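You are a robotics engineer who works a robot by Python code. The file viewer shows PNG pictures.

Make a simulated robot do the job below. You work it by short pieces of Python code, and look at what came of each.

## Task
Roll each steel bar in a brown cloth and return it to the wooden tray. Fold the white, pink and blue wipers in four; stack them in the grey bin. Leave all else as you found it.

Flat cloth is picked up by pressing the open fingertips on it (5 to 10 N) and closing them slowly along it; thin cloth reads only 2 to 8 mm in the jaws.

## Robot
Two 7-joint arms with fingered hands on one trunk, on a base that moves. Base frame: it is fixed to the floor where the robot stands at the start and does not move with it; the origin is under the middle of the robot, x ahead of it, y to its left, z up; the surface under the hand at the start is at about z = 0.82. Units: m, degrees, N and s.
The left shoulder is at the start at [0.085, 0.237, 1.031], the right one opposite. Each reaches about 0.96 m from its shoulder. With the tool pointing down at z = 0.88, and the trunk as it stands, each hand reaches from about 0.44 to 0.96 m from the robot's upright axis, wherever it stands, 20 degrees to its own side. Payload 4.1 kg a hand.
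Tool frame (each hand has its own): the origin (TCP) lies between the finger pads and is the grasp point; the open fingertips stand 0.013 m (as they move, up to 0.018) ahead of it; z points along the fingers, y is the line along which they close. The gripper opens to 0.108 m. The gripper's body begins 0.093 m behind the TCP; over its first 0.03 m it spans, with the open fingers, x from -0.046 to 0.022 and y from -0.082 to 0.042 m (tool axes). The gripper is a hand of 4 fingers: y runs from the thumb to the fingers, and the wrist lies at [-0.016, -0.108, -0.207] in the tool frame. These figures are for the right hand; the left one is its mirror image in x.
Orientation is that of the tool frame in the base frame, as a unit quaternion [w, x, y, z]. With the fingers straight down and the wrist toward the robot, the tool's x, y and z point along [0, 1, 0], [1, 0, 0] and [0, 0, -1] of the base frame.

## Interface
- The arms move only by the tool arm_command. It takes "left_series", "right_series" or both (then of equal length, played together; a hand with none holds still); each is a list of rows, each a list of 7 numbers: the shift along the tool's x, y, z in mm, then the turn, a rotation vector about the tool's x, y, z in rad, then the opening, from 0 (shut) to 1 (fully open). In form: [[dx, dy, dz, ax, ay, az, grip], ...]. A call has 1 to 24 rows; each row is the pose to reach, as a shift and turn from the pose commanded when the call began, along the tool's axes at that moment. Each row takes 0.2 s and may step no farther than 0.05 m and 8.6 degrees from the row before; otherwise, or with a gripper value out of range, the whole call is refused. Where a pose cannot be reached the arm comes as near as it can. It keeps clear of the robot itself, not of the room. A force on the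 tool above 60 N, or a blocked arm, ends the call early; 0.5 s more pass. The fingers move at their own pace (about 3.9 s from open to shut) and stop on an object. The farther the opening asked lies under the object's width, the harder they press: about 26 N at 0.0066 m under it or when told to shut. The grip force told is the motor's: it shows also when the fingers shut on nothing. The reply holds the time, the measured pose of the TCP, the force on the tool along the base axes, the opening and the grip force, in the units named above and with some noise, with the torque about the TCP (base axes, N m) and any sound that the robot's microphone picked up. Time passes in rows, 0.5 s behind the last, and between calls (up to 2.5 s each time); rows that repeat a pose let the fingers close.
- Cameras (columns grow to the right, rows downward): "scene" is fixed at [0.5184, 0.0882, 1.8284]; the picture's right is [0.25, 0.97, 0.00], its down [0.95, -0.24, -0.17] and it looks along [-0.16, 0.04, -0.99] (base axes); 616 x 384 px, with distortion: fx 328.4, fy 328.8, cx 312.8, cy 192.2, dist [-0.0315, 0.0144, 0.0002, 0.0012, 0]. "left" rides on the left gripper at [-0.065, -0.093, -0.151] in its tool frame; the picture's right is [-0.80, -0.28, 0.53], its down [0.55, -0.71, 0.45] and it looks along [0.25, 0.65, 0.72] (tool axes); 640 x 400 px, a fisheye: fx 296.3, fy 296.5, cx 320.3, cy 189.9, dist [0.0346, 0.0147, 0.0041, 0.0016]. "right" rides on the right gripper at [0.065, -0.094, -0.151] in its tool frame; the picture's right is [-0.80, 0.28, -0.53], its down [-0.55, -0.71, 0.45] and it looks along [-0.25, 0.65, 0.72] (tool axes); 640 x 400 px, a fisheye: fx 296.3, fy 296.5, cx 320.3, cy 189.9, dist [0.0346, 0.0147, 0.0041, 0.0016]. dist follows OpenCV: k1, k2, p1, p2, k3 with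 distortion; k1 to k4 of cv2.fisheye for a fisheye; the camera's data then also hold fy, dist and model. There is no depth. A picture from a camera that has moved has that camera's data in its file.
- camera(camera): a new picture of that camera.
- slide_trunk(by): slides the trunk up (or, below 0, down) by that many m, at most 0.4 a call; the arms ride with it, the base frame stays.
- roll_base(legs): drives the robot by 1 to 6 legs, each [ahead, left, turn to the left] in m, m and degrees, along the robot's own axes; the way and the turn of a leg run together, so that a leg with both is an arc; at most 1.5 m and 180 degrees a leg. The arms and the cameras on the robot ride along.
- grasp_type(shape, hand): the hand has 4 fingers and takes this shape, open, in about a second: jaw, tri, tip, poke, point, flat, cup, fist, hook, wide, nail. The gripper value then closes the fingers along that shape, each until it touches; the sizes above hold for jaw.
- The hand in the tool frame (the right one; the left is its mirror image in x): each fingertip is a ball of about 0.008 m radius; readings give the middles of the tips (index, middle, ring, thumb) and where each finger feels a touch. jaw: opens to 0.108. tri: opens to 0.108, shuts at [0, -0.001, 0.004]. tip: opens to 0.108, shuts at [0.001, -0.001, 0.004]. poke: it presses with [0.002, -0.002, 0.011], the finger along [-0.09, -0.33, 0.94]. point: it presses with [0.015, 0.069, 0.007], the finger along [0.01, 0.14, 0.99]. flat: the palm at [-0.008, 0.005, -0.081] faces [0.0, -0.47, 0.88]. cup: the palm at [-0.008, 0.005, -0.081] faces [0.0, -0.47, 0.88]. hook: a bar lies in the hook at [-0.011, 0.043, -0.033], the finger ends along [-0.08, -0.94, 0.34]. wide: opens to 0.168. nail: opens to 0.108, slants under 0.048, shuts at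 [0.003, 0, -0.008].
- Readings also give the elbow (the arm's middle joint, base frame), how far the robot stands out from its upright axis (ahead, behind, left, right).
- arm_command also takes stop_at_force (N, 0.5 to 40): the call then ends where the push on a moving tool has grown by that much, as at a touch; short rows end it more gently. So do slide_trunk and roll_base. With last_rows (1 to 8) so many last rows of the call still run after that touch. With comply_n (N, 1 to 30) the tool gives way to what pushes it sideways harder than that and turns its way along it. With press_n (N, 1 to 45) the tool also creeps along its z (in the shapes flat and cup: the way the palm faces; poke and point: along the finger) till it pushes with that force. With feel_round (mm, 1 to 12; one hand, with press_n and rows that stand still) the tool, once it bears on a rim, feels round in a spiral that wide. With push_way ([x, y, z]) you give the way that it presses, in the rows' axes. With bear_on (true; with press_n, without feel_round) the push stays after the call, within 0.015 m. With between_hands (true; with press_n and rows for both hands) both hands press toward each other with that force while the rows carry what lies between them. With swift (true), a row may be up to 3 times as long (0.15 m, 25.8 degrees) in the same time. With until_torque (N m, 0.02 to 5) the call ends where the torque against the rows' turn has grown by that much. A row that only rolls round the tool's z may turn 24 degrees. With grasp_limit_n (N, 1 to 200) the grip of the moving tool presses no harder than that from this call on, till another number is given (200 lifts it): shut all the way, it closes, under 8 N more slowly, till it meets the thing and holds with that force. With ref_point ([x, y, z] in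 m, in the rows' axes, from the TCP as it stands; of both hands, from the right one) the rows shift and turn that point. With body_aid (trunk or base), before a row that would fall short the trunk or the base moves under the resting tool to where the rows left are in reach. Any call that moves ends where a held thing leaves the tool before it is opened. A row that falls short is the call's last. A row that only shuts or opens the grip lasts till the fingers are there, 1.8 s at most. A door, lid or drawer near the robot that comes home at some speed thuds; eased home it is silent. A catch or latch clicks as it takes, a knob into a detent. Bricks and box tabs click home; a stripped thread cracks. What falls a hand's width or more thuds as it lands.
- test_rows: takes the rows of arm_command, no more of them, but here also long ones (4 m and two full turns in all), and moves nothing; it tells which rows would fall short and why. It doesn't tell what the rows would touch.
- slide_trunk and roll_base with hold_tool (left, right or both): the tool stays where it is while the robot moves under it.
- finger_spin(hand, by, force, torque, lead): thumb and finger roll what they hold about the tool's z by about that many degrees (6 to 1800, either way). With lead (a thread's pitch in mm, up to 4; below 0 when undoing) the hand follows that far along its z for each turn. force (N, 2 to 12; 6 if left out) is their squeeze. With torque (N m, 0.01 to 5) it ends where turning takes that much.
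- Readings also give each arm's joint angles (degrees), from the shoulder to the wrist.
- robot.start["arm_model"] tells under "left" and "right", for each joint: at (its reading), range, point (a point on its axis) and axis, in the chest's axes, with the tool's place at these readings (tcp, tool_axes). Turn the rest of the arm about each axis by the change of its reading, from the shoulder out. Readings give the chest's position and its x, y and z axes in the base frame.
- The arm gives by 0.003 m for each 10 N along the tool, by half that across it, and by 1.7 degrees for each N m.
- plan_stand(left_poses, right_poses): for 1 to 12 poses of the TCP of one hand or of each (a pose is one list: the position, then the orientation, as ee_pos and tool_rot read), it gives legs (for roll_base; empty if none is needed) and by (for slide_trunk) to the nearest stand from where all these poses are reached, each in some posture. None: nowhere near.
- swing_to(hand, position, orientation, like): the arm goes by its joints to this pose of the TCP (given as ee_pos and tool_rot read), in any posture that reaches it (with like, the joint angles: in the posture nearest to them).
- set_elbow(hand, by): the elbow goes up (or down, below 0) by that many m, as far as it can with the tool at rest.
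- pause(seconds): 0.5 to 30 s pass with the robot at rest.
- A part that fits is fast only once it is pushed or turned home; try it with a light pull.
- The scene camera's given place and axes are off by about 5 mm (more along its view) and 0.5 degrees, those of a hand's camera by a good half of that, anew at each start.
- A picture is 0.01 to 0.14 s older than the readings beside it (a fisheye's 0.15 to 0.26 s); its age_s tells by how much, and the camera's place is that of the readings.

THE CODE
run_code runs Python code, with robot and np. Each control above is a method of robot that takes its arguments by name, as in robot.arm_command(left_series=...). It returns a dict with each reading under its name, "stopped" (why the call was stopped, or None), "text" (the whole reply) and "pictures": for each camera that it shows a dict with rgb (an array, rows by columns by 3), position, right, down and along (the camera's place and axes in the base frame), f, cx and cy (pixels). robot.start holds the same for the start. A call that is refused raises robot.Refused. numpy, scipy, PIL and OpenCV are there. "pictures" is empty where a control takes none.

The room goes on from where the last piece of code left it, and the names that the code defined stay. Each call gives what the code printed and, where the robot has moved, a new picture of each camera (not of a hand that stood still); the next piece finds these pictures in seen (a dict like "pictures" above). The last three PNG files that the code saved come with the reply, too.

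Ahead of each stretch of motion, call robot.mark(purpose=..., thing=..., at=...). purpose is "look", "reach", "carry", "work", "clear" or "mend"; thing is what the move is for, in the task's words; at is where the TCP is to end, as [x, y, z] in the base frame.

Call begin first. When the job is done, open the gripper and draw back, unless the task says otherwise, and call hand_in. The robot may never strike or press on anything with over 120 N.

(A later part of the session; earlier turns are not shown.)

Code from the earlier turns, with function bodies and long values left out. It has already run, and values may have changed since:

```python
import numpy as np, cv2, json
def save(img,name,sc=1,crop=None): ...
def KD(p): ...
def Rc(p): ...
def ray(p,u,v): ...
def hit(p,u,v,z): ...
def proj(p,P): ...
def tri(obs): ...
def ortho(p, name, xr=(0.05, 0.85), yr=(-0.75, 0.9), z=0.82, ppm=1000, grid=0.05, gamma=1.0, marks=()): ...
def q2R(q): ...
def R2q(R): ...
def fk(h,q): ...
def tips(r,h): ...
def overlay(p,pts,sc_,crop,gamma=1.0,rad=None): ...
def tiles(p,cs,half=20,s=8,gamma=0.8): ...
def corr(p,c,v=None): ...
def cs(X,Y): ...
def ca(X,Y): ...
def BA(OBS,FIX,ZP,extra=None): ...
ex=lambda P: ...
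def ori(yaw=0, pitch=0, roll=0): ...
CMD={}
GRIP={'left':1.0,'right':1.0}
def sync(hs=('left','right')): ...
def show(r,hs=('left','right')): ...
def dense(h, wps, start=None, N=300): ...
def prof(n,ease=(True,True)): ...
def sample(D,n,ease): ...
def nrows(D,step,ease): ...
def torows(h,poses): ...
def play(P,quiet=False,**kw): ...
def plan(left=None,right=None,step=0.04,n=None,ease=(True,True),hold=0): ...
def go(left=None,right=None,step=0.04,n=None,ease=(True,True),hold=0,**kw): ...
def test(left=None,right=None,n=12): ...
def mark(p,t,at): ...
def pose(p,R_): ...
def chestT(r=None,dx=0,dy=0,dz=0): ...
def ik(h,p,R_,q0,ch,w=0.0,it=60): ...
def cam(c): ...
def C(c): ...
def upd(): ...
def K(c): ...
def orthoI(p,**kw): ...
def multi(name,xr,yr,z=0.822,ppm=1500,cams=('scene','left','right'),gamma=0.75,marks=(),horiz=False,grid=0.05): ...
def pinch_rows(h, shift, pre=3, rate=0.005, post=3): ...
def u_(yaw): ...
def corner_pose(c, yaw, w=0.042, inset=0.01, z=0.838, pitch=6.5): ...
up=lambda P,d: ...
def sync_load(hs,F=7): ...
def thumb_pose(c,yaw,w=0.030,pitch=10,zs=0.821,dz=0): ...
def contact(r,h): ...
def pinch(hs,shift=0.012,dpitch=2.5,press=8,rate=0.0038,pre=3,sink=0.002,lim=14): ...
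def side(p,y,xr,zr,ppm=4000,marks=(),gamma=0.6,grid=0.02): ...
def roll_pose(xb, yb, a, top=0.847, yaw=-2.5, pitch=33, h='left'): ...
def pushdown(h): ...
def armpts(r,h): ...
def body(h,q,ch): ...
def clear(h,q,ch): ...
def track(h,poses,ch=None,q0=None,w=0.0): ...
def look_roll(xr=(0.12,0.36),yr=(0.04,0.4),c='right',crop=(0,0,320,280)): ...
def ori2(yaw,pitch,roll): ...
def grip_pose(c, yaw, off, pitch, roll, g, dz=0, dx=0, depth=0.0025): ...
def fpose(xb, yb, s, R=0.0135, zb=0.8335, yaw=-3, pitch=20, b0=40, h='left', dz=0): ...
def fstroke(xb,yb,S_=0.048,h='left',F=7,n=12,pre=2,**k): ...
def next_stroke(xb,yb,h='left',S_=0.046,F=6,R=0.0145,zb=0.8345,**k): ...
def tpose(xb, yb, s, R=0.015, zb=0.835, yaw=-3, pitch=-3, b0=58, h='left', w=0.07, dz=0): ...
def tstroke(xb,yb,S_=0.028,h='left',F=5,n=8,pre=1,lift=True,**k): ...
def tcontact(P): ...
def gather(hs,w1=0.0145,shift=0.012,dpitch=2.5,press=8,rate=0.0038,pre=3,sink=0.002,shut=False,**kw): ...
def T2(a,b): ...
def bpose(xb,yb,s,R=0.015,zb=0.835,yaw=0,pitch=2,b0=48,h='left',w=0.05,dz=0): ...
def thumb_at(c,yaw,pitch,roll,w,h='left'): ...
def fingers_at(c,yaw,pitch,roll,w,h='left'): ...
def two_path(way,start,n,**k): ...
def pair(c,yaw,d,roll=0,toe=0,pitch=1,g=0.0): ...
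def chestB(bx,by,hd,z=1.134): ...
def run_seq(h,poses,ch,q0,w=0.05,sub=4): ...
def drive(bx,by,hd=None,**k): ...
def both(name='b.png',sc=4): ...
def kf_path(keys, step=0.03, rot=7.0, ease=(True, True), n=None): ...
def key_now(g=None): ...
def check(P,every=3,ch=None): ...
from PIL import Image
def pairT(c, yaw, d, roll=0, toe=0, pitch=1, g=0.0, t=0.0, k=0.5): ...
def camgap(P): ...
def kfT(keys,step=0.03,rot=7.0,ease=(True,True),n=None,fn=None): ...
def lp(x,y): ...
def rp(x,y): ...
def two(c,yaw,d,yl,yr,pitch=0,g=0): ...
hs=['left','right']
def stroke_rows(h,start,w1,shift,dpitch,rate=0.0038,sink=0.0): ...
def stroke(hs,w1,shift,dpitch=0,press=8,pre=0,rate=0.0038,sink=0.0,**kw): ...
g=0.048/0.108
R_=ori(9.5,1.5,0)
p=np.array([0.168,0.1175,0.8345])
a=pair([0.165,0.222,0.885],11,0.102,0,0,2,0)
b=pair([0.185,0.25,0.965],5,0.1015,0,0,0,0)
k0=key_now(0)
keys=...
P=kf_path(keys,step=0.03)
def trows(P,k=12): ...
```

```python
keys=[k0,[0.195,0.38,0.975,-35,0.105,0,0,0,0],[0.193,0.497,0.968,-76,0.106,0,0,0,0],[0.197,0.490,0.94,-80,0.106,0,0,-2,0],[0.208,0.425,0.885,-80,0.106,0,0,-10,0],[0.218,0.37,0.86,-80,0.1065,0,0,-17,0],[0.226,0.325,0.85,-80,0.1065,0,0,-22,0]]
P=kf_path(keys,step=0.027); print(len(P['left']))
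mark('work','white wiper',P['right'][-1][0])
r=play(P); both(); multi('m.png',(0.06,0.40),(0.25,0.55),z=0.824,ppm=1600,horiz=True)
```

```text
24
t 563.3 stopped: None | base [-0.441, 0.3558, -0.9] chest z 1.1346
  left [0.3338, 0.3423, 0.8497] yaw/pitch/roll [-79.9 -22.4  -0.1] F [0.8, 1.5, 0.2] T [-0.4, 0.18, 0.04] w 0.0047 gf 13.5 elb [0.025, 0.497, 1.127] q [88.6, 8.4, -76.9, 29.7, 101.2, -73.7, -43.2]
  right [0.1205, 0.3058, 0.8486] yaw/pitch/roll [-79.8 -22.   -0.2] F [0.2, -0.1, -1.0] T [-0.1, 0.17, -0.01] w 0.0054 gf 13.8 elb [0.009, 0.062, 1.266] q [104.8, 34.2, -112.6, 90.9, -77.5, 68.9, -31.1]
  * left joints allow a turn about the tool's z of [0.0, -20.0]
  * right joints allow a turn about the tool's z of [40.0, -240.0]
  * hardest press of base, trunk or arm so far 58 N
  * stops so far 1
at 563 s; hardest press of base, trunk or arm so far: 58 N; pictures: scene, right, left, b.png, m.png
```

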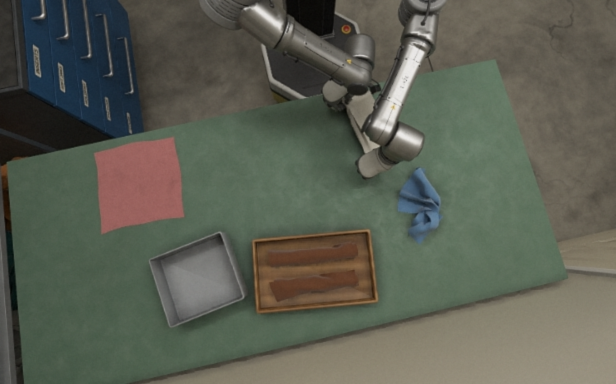

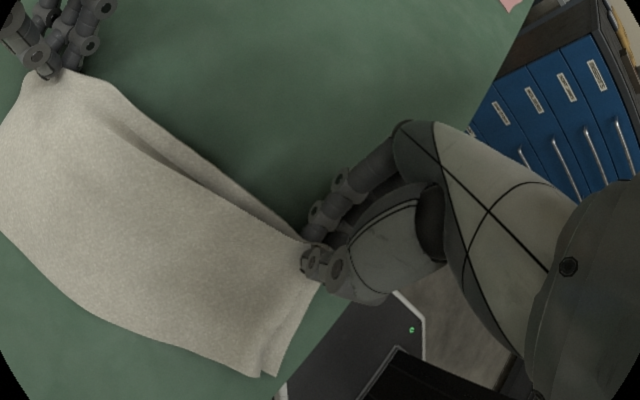

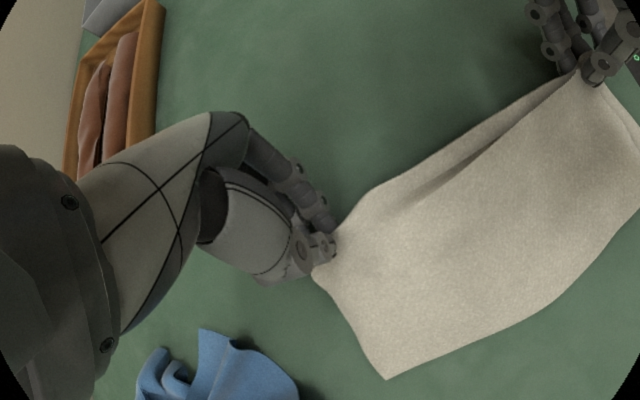

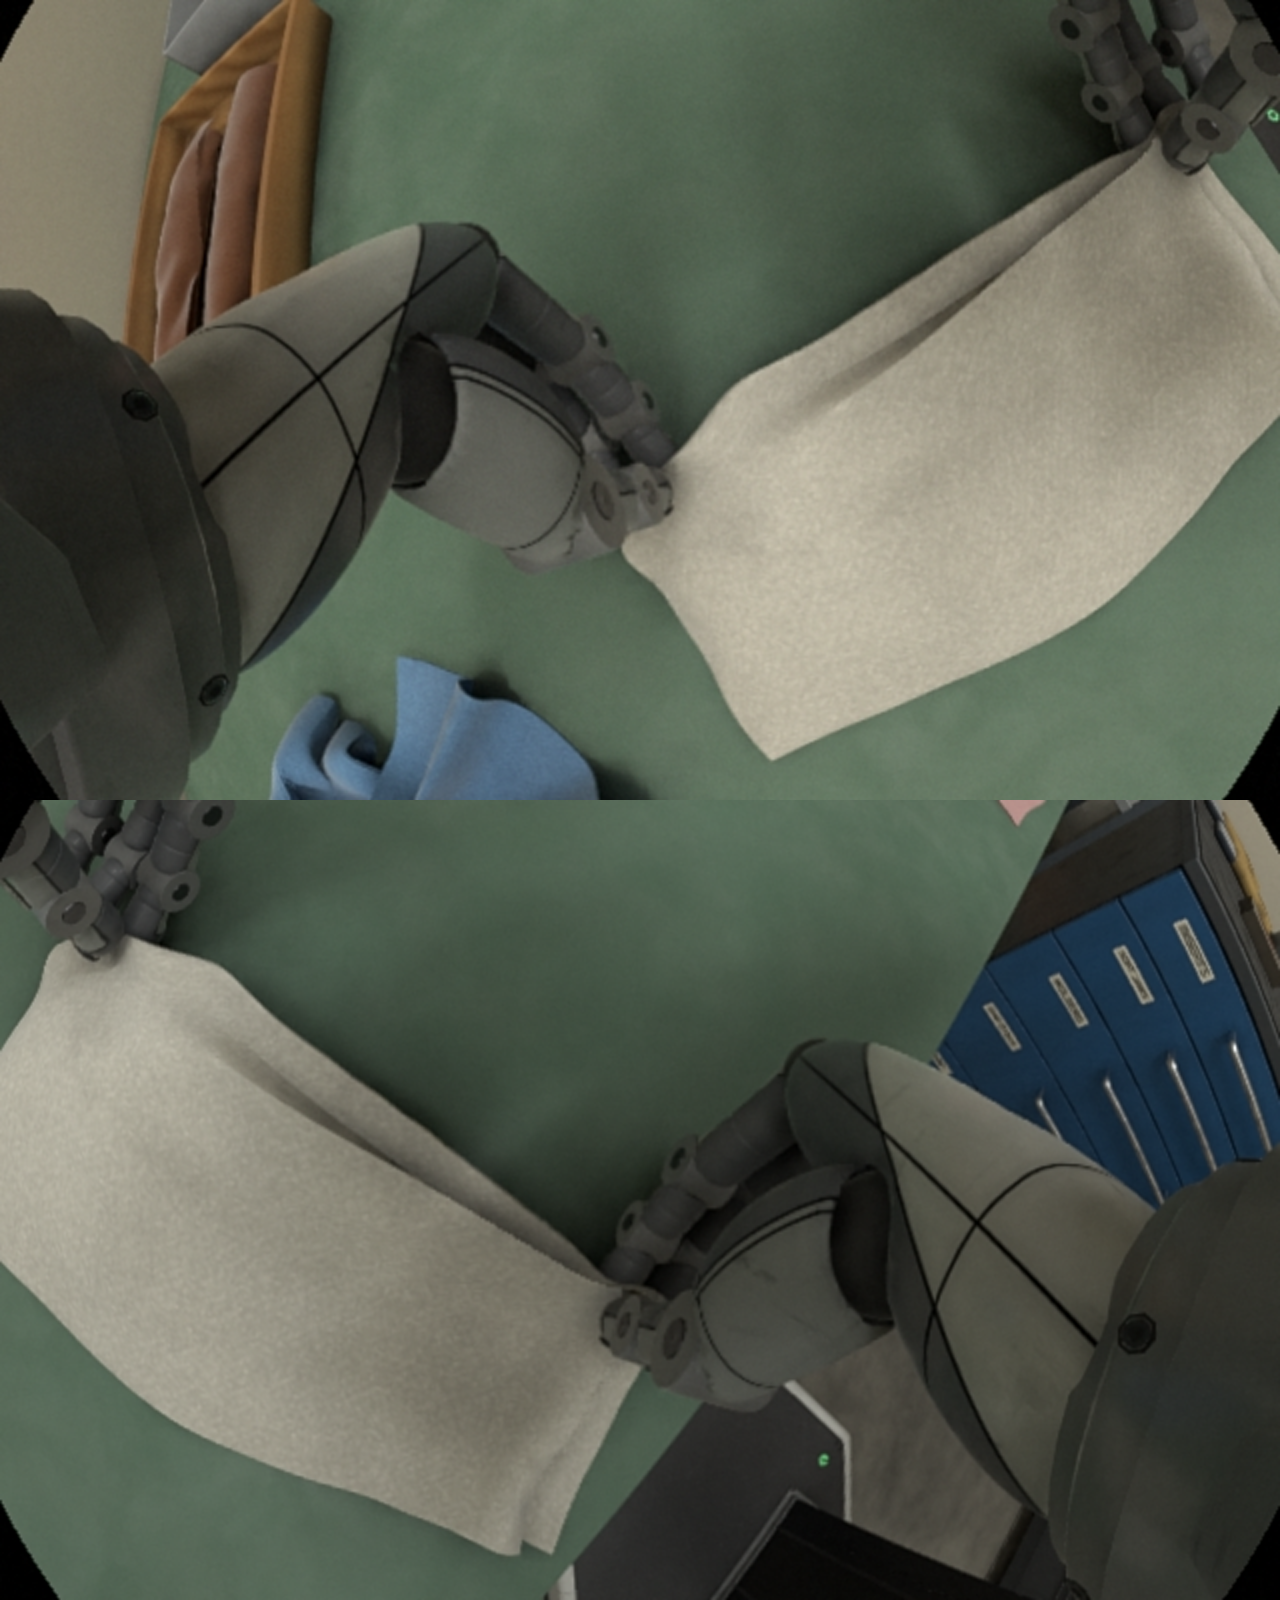

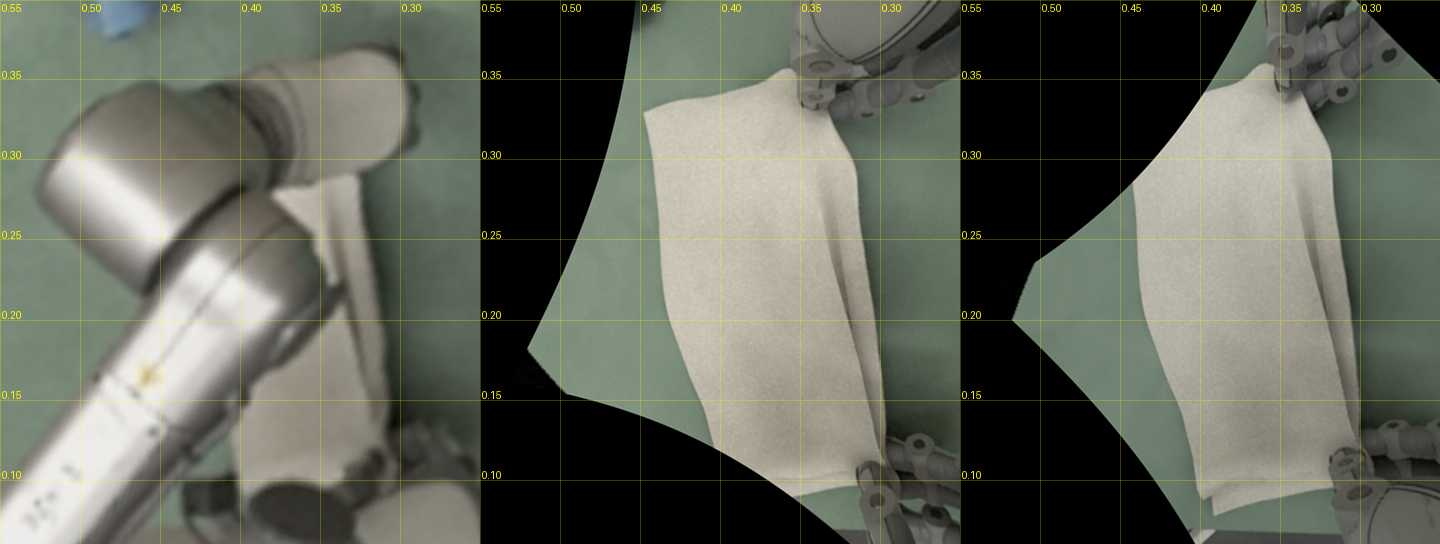

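```python
k=key_now(0); c=np.array(k[:3]); u=u_(-80)
keys=[k,[*(c+u*0.012-[0,0,0.003]),-80,0.107,0,0,-20,0.27],[*(c+u*0.028-[0,0,0.002]),-80,0.107,0,0,-12,0.34],[*(c+u*0.030+[0,0,0.04]),-76,0.105,1,0,-6,0.42],[0.218,0.335,0.91,-35,0.07,7,2,0,0.55],[0.213,0.366,0.885,10,0.042,13,5,1.4,0.62]]
P=kf_path(keys,step=0.03,rot=7.5); print(len(P['left']),camgap(P)); check(P)
mark('reach','white wiper',P['right'][-1][0])
r=play(P); both(); multi('m.png',(0.06,0.40),(0.24,0.50),z=0.824,ppm=2000,horiz=True)
```

```text
22 0.041394893772017445
left err 0.0000 margin [(12, 3), (15, 3), (31, 3), (41, 7), (39, 3), (29, 3), (25, 3), (25, 3)] clear 0.174 [ 64.  47. -71. 119.  35. -79.  99.]
right err 0.0000 margin [(36, 2), (38, 5), (30, 5), (33, 5), (39, 2), (42, 7), (25, 7), (24, 7)] clear 0.177 [  96.   47. -100.   92. -109.   36. -111.]
t 568.8 stopped: None | base [-0.441, 0.3558, -0.9] chest z 1.1337
  left [0.2062, 0.4076, 0.8855] yaw/pitch/roll [  5.    1.4 -13.1] F [-0.3, 3.3, 0.7] T [-0.54, -0.04, -0.28] w 0.0665 gf 0.0 elb [-0.035, 0.774, 1.024] q [59.3, 43.5, -63.9, 118.6, 33.6, -82.6, 93.9]
  right [0.2205, 0.3246, 0.8839] yaw/pitch/roll [15.1  1.4 13.2] F [-1.4, 0.4, -0.9] T [0.04, -0.26, 0.08] w 0.0672 gf 0.1 elb [-0.012, 0.026, 1.302] q [109.8, 41.1, -121.1, 91.7, -104.1, 20.4, -100.6]
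  * left joints allow a turn about the tool's z of [70.0, -50.0]
  * right joints allow a turn about the tool's z of [360.0, 0.0]
  * hardest press of base, trunk or arm so far 58 N
  * stops so far 1
at 569 s; hardest press of base, trunk or arm so far: 58 N; pictures: scene, right, left, b.png, m.png
```

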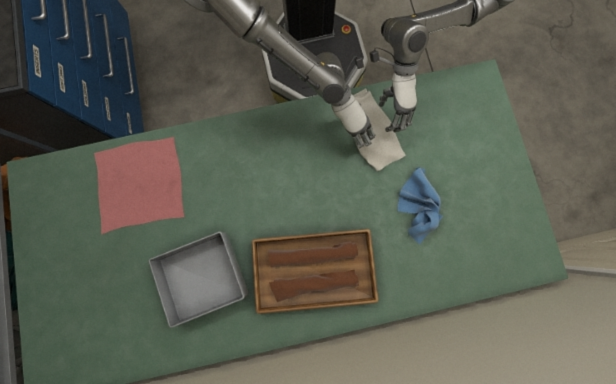

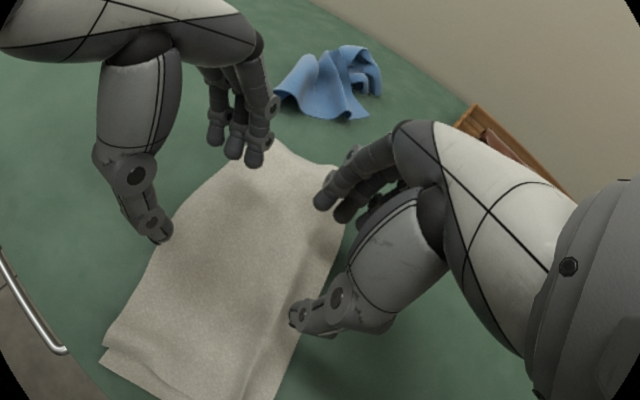

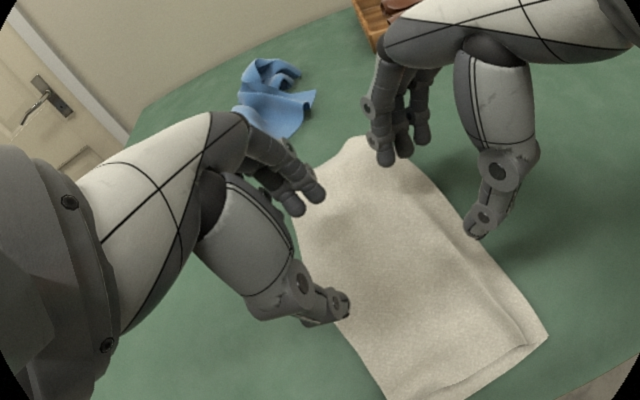

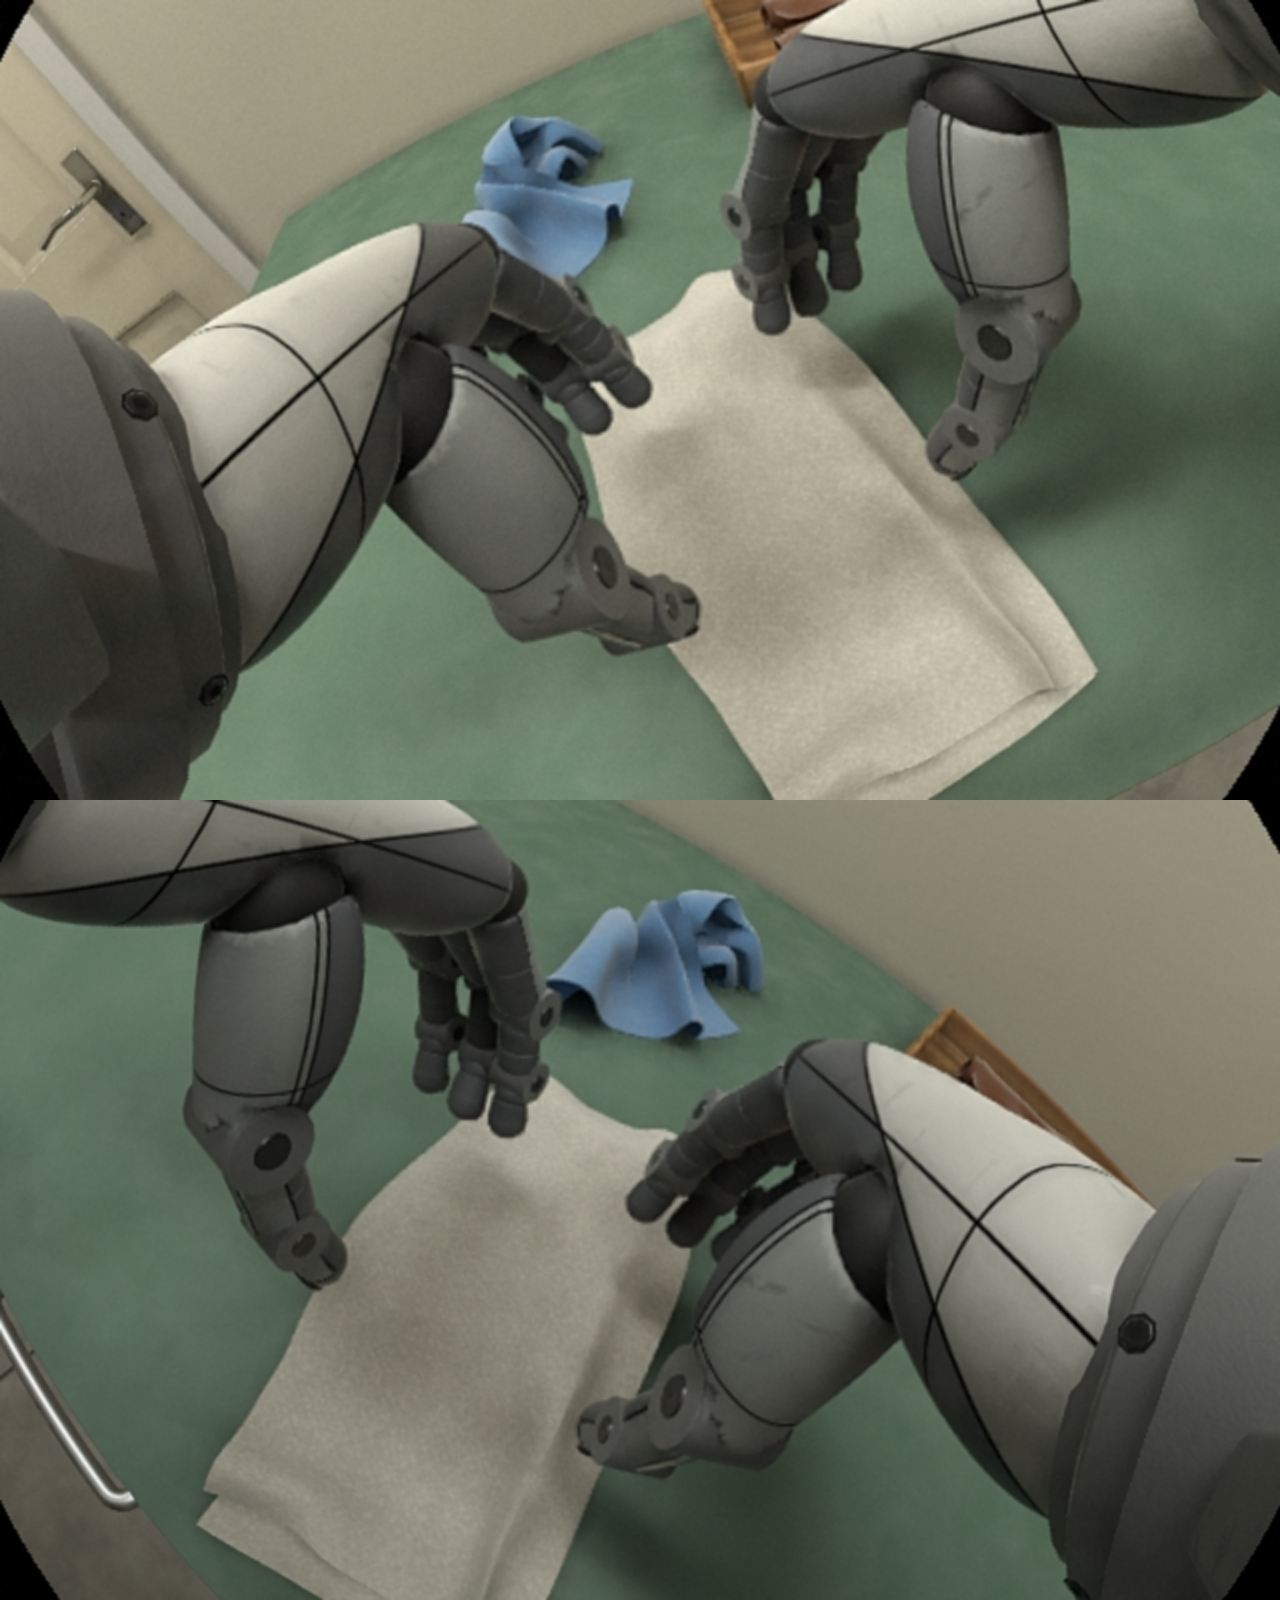

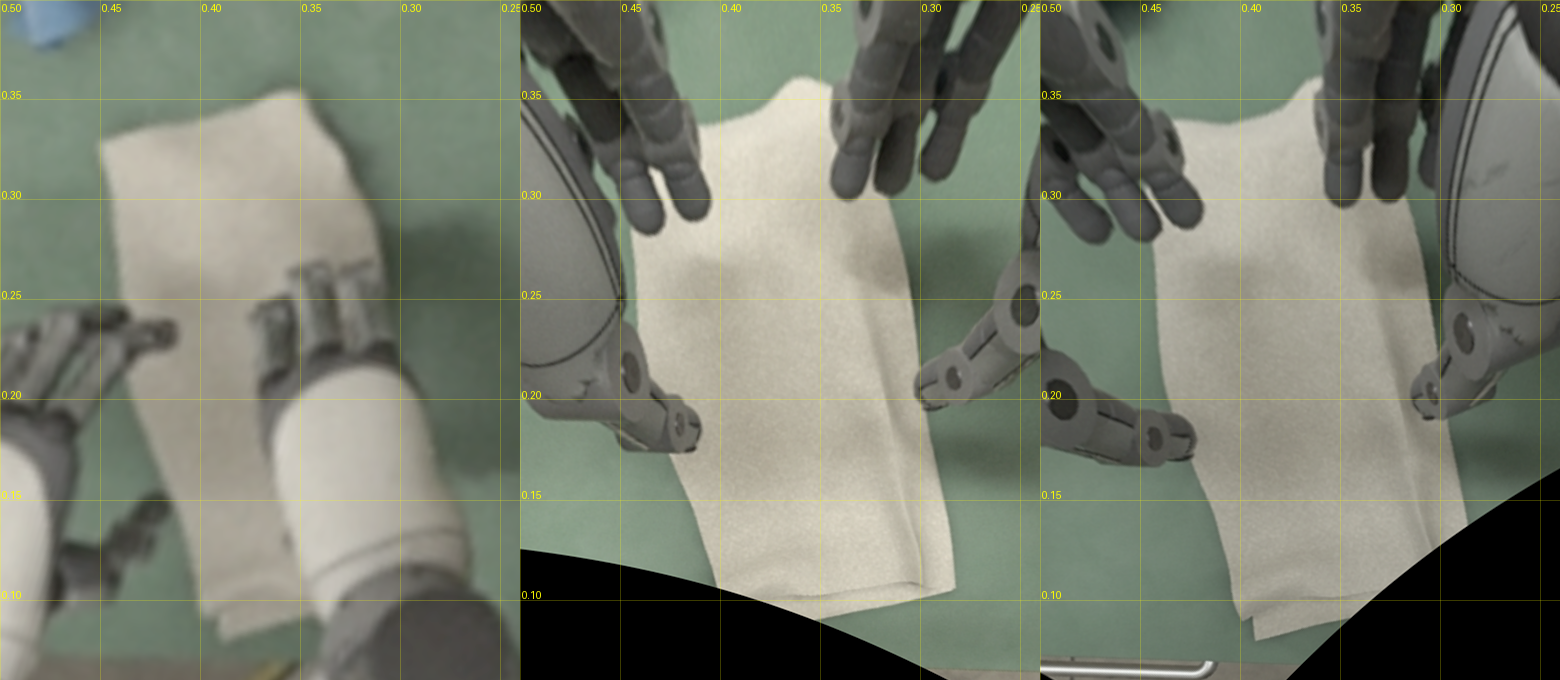

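```python
g=0.075/0.108
l,r_=pair([0.2205,0.361,0.838],11,0.036,15,5,2.4,g)
P=plan(left=[l],right=[r_],step=0.02); print(camgap(P)); check(P)
mark('reach','white wiper',r_[0])
r=play(P)
for h in hs: print(tips(r,h).round(4).tolist())
mark('work','white wiper',r_[0])
r=stroke(hs,0.020,-0.005,1.5,press=10,pre=3,sink=0.001)
both(); multi('m.png',(0.06,0.40),(0.24,0.50),z=0.824,ppm=2000,horiz=True)
```

```text
0.04008449756578276
left err 0.0000 margin [(27, 3), (30, 3)] clear 0.122 [ 55.  41. -67. 114.  27. -78.  96.]
right err 0.0000 margin [(10, 7), (12, 7)] clear 0.155 [  97.   43. -109.   89. -113.   25. -103.]
t 570.6 stopped: None | base [-0.441, 0.3558, -0.9] chest z 1.1337
  left [0.2138, 0.3962, 0.8382] yaw/pitch/roll [  5.8   2.5 -15.3] F [-0.1, 3.2, -0.1] T [-0.5, -0.12, -0.25] w 0.0763 gf 0.1 elb [-0.045, 0.764, 0.988] q [54.6, 40.3, -65.9, 114.2, 26.0, -78.0, 95.5]
  right [0.2271, 0.3246, 0.8362] yaw/pitch/roll [15.9  2.1 15.3] F [-0.2, 0.7, -1.1] T [0.01, 0.02, 0.05] w 0.0721 gf 0.2 elb [0.002, 0.019, 1.257] q [102.5, 40.0, -117.9, 89.0, -114.1, 19.1, -95.1]
  * left joints allow a turn about the tool's z of [70.0, -40.0]
  * right joints allow a turn about the tool's z of [170.0, -140.0]
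  * hardest press of base, trunk or arm so far 58 N
  * stops so far 1
[[0.2595, 0.3909, 0.838], [0.2576, 0.4098, 0.8337], [0.2555, 0.4282, 0.8334], [0.1691, 0.3953, 0.832]]
[[0.2682, 0.3454, 0.8371], [0.2725, 0.3281, 0.8314], [0.2776, 0.3103, 0.8305], [0.1848, 0.3084, 0.8309]]
t 574.7 stopped: None | base [-0.4409, 0.3558, -0.9] chest z 1.1338
  left [0.2109, 0.3939, 0.8344] yaw/pitch/roll [  5.2   4.6 -14.9] F [3.5, 3.0, 10.5] T [-0.17, -0.2, -0.21] w 0.0182 gf 5.1 elb [-0.048, 0.762, 0.982] q [53.8, 39.7, -66.8, 114.3, 22.5, -78.2, 95.9]
  right [0.2245, 0.3254, 0.8343] yaw/pitch/roll [16.7  4.8 14.4] F [2.9, 2.0, 10.2] T [-0.09, -0.16, 0.17] w 0.0192 gf 6.3 elb [0.002, 0.006, 1.242] q [99.5, 41.5, -112.6, 91.7, -123.9, 23.9, -89.8]
  * left_touch [None, None, [0.0314, 0.0159, 0.0082], None]
  * right_touch [None, None, [-0.0312, 0.0193, 0.0078], None]
  * left joints allow a turn about the tool's z of [70.0, -40.0]
  * right joints allow a turn about the tool's z of [360.0, -150.0]
  * hardest press of base, trunk or arm so far 58 N
  * stops so far 1
left [[-0.0077, 0.0129, 0.003], [0.0097, 0.0163, 0.003], [0.0271, 0.0168, -0.0004], [-0.002, -0.0056, 0.0001]] tips [[0.2247, 0.3872, 0.8345], [0.2265, 0.4043, 0.8303], [0.2251, 0.4219, 0.8291], [0.2055, 0.3913, 0.8344]]
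right [[0.0078, 0.0136, 0.0024], [-0.0106, 0.0177, 0.0031], [-0.0261, 0.0196, 0.0003], [0.0011, -0.0032, -0.0012]] tips [[0.2354, 0.3369, 0.835], [0.2445, 0.3211, 0.8301], [0.2506, 0.3065, 0.8291], [0.2211, 0.3253, 0.8355]]
at 575 s; hardest press of base, trunk or arm so far: 58 N; pictures: scene, right, left, b.png, m.png
```

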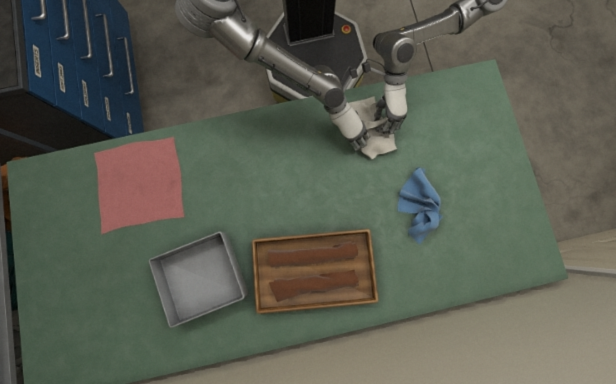

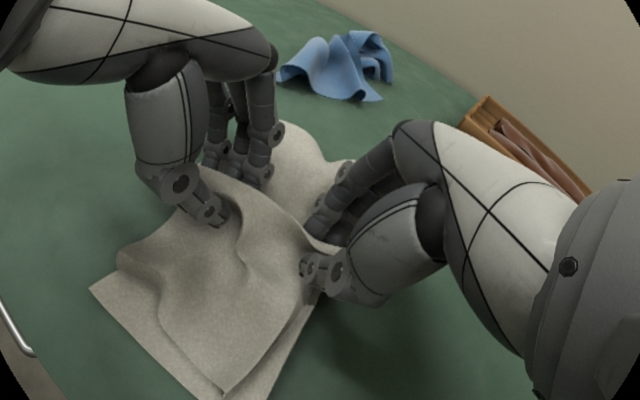

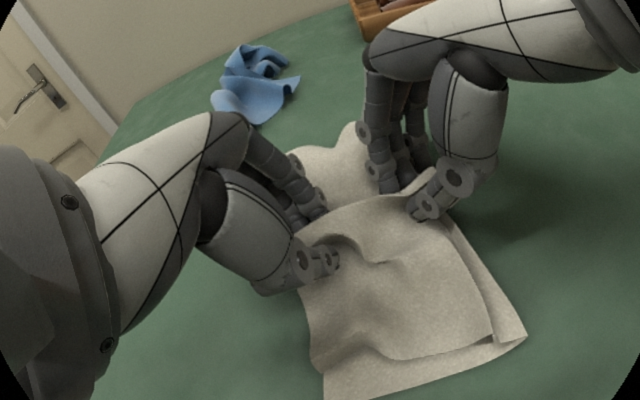

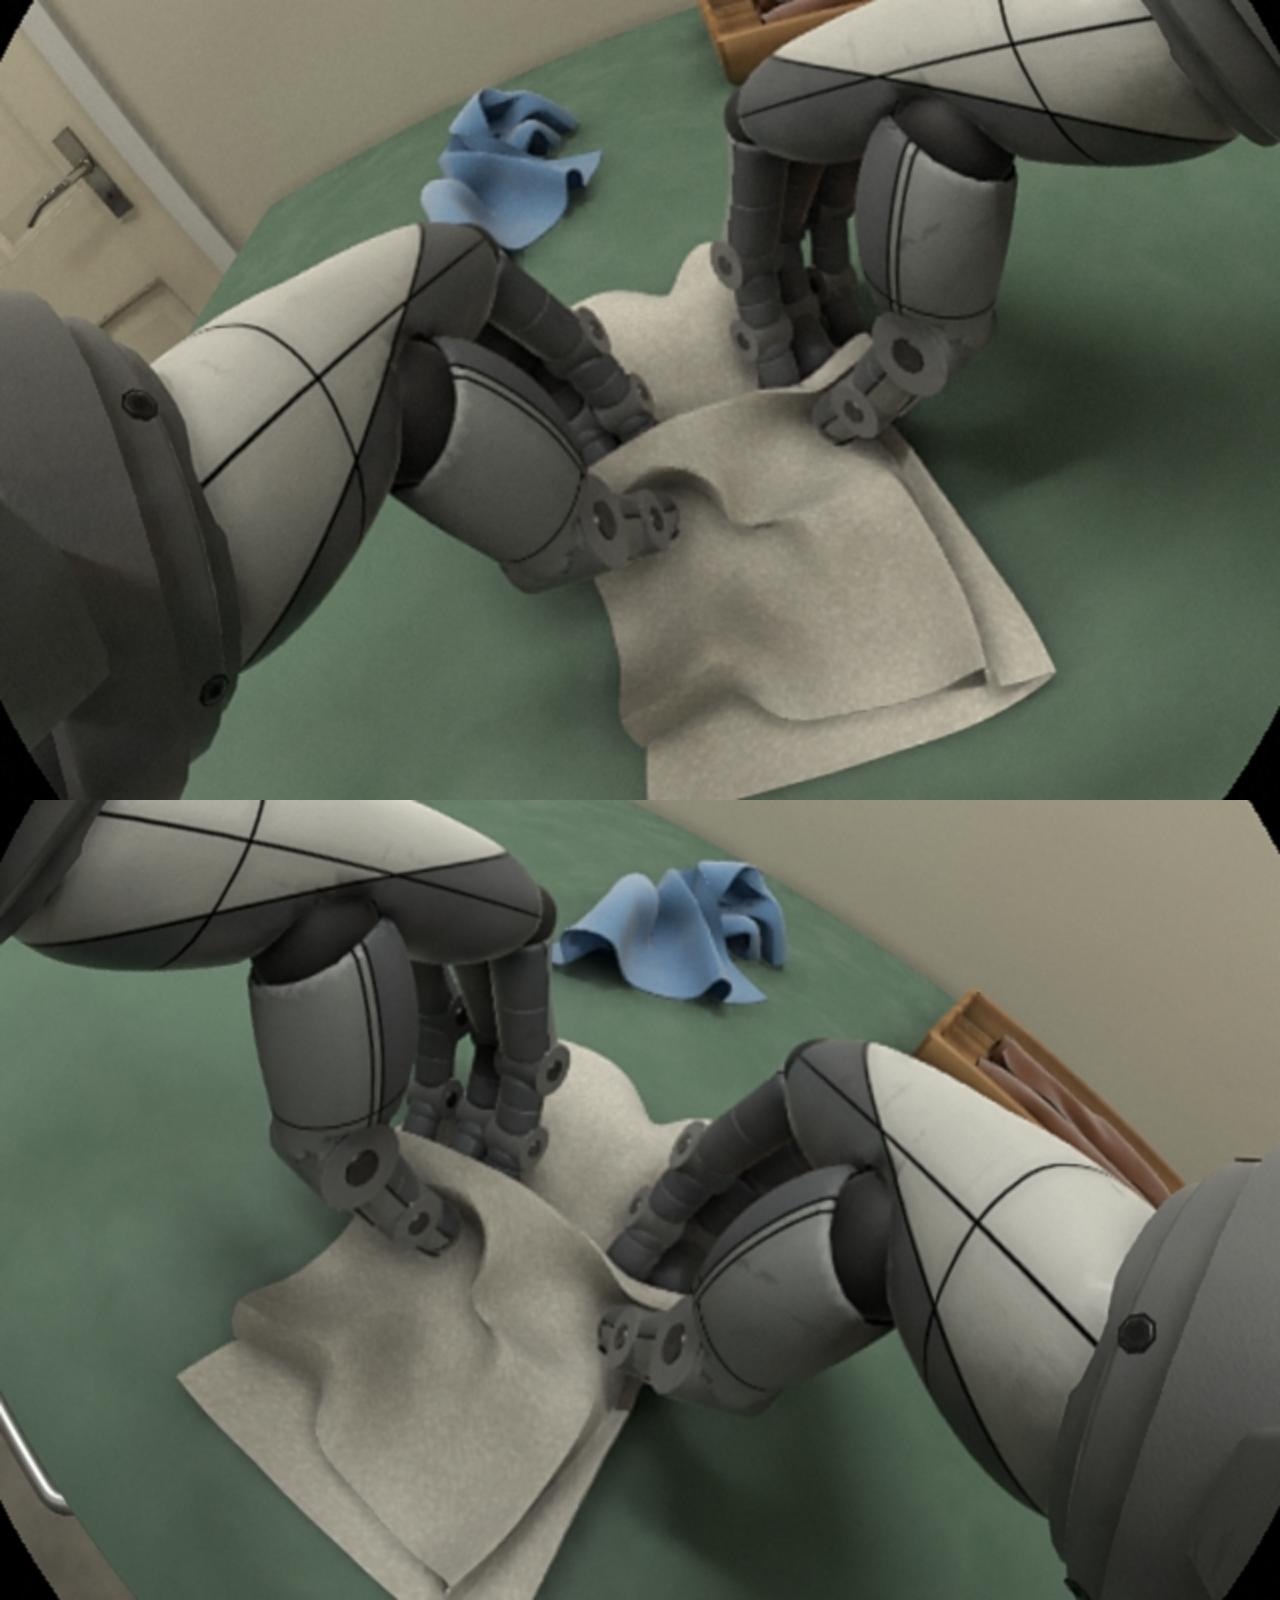

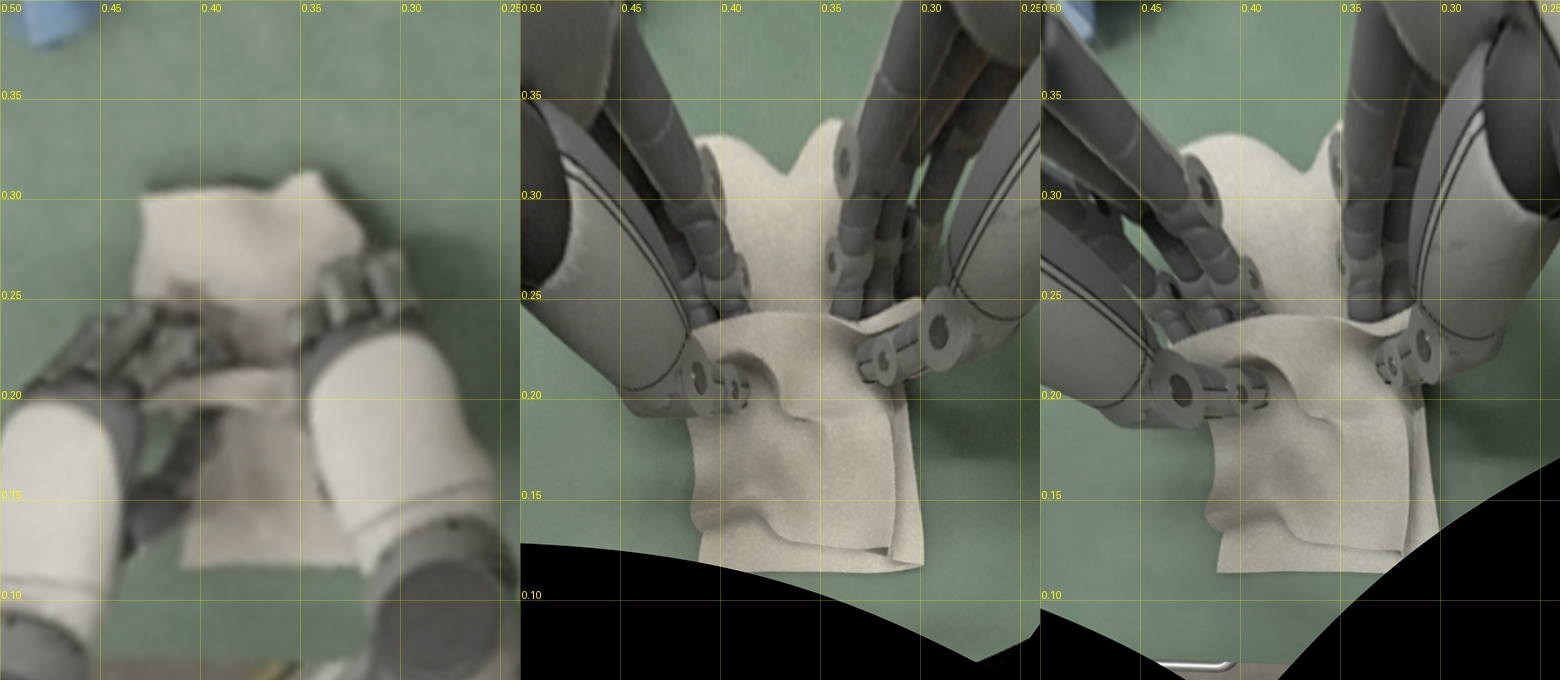

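```python
r=gather(hs,w1=0.020,shift=0,dpitch=0.5,press=7,pre=0,sink=0,shut=True,grasp_limit_n=14)
k=key_now(0); print(np.round(k,3))
P=kf_path([k,[k[0],k[1],0.88,k[3],k[4],15,5,2,0]],step=0.012)
r=play(P); print(r['left_fingertips'],r['right_fingertips'])
both()
```

```text
t 577.1 stopped: None | base [-0.4409, 0.3558, -0.9] chest z 1.1338
  left [0.2099, 0.394, 0.8349] yaw/pitch/roll [  4.9   4.8 -14.7] F [2.7, 0.7, 8.0] T [-0.2, -0.02, -0.12] w 0.0107 gf 13.9 elb [-0.048, 0.763, 0.981] q [53.7, 39.8, -66.8, 114.7, 22.2, -78.3, 95.9]
  right [0.2234, 0.325, 0.8344] yaw/pitch/roll [16.6  4.9 15.1] F [2.3, 1.4, 7.4] T [0.02, -0.12, -0.06] w 0.0125 gf 14.0 elb [0.001, 0.003, 1.24] q [99.0, 42.0, -112.0, 92.1, -124.6, 23.9, -89.4]
  * left_mean force [2.7, 1.3, 7.03]
  * left_touch [None, None, [0.0304, 0.0083, 0.0082], None]
  * right_mean force [2.32, 1.35, 7.14]
  * right_touch [None, None, [-0.0305, 0.0191, 0.0077], None]
  * left joints allow a turn about the tool's z of [70.0, -40.0]
  * right joints allow a turn about the tool's z of [360.0, -150.0]
  * hardest press of base, trunk or arm so far 58 N
  * stops so far 1
left [[-0.008, 0.0121, 0.0043], [0.0091, 0.0129, 0.0034], [0.0274, 0.0105, 0.0], [-0.0019, -0.0053, 0.0015]] tips z [0.8338 0.8304 0.8288 0.8335]
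right [[0.0084, 0.0115, 0.0033], [-0.0102, 0.0148, 0.003], [-0.0274, 0.0211, -0.0013], [0.0024, -0.0034, 0.0011]] tips z [0.8344 0.8301 0.8303 0.8337]
[ 0.217  0.36   0.833 11.07   0.035 14.884  5.851  4.811  0.   ]
t 579.5 stopped: None | base [-0.4409, 0.3558, -0.9] chest z 1.1334
  left [0.2092, 0.3945, 0.8772] yaw/pitch/roll [  6.3   1.9 -15.2] F [1.2, 2.0, 0.5] T [-0.48, 0.09, -0.42] w 0.0061 gf 6.6 elb [-0.036, 0.762, 1.005] q [57.1, 40.7, -62.7, 117.2, 30.4, -82.9, 94.9]
  right [0.2218, 0.325, 0.877] yaw/pitch/roll [16.2  2.  15.2] F [-1.4, 0.8, -2.3] T [0.11, -0.1, -0.12] w 0.0098 gf 6.0 elb [-0.01, 0.021, 1.295] q [108.5, 41.4, -121.3, 91.1, -104.7, 17.5, -100.8]
  * left joints allow a turn about the tool's z of [70.0, -40.0]
  * right joints allow a turn about the tool's z of [360.0, 0.0]
  * hardest press of base, trunk or arm so far 58 N
  * stops so far 1
[[-0.0087, 0.0118, 0.0038], [0.0106, 0.0117, 0.004], [0.0275, 0.0083, 0.0008], [-0.001, -0.0068, 0.0012]] [[0.0086, 0.0124, 0.0033], [-0.0103, 0.0128, 0.0042], [-0.0272, 0.0198, -0.0003], [0.0024, -0.0051, 0.0001]]
at 580 s; hardest press of base, trunk or arm so far: 58 N; pictures: scene, right, left, b.png
```

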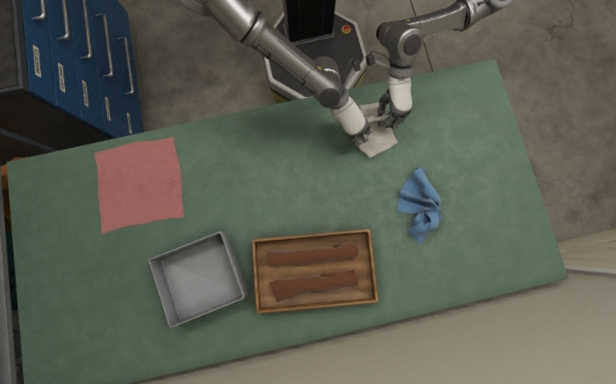

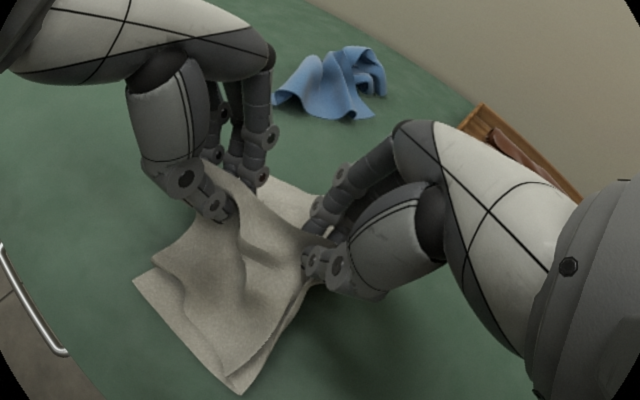

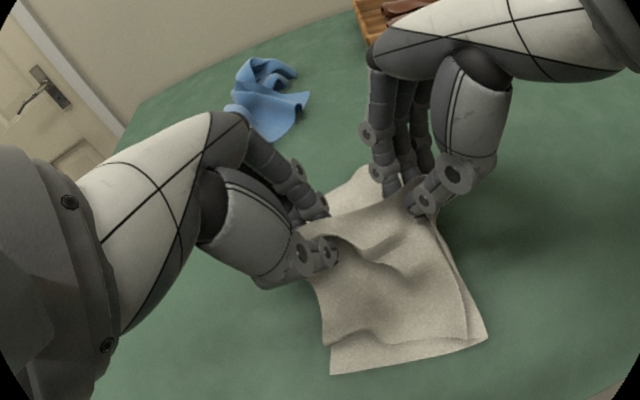

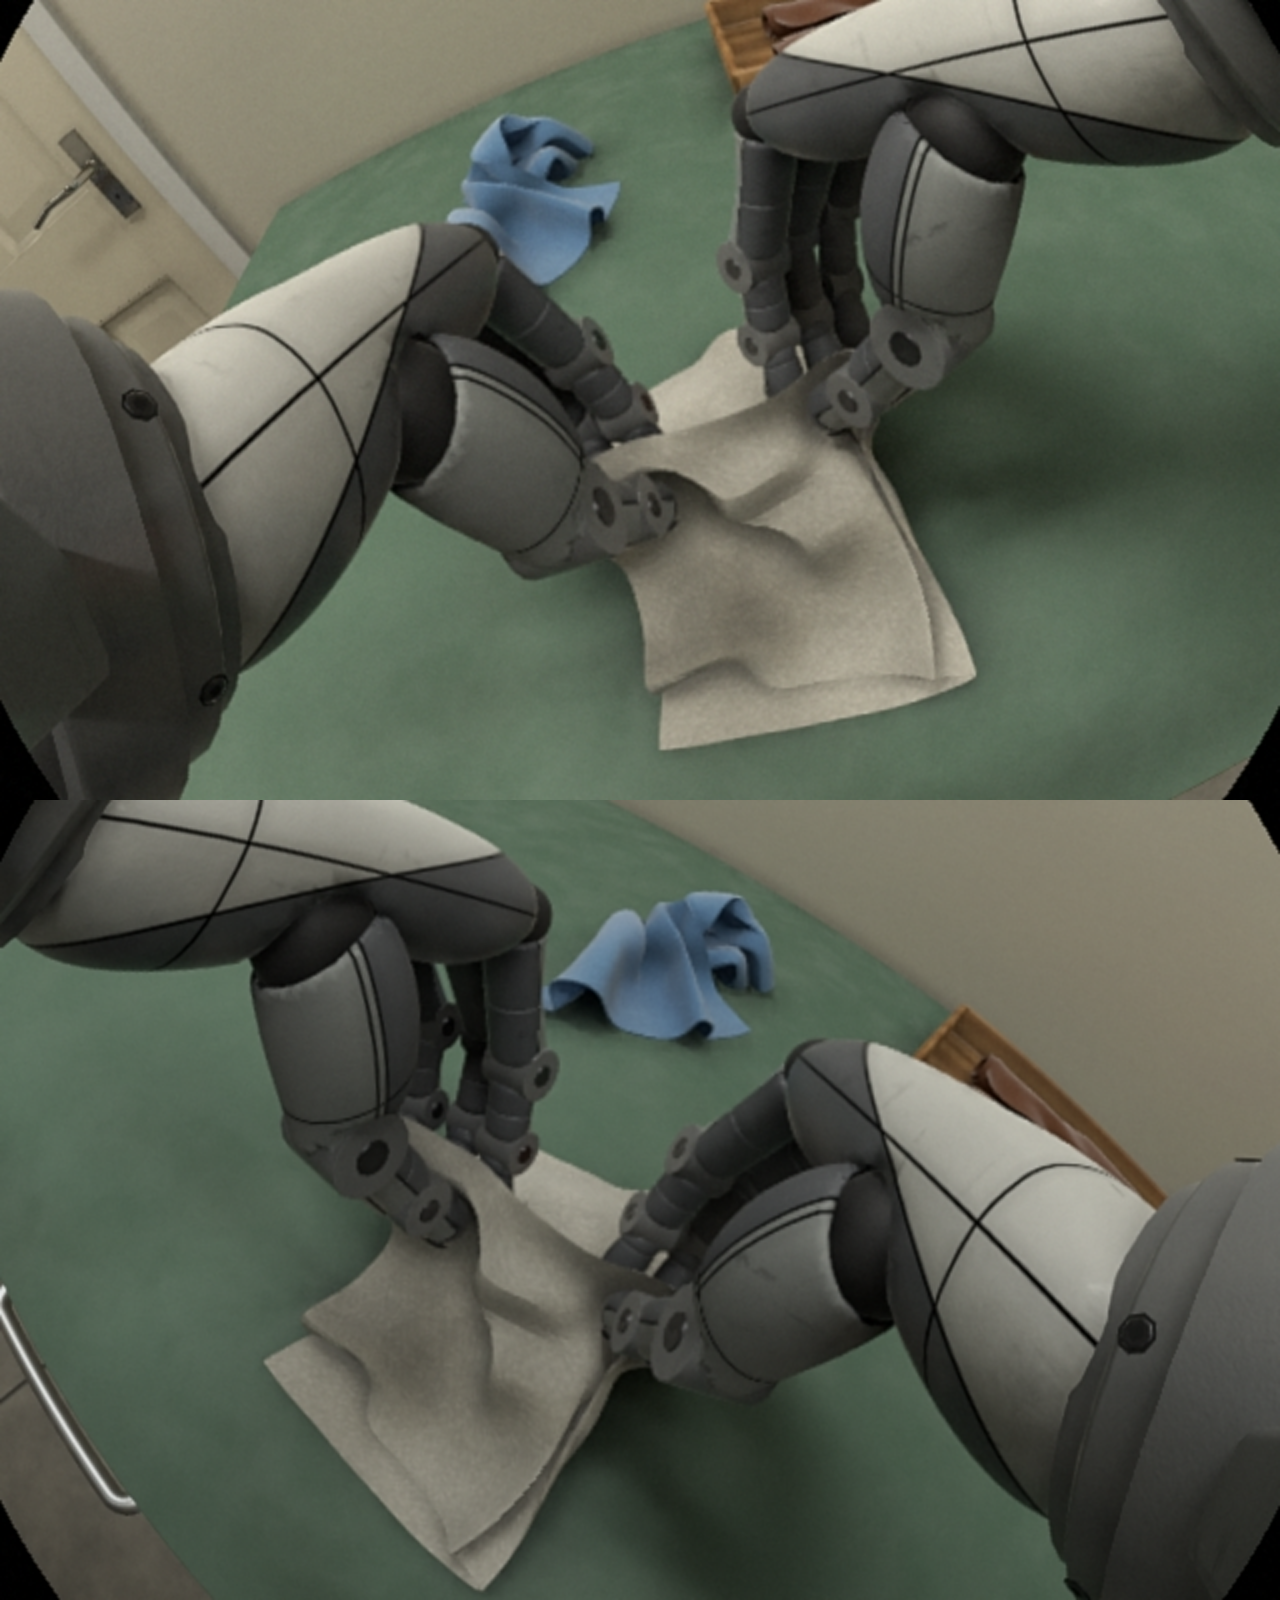

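```python
multi('m.png',(0.08,0.34),(0.26,0.48),z=0.823,ppm=2200,horiz=True,grid=0.02)
```

```text
at 580 s; hardest press of base, trunk or arm so far: 58 N; pictures: m.png
```

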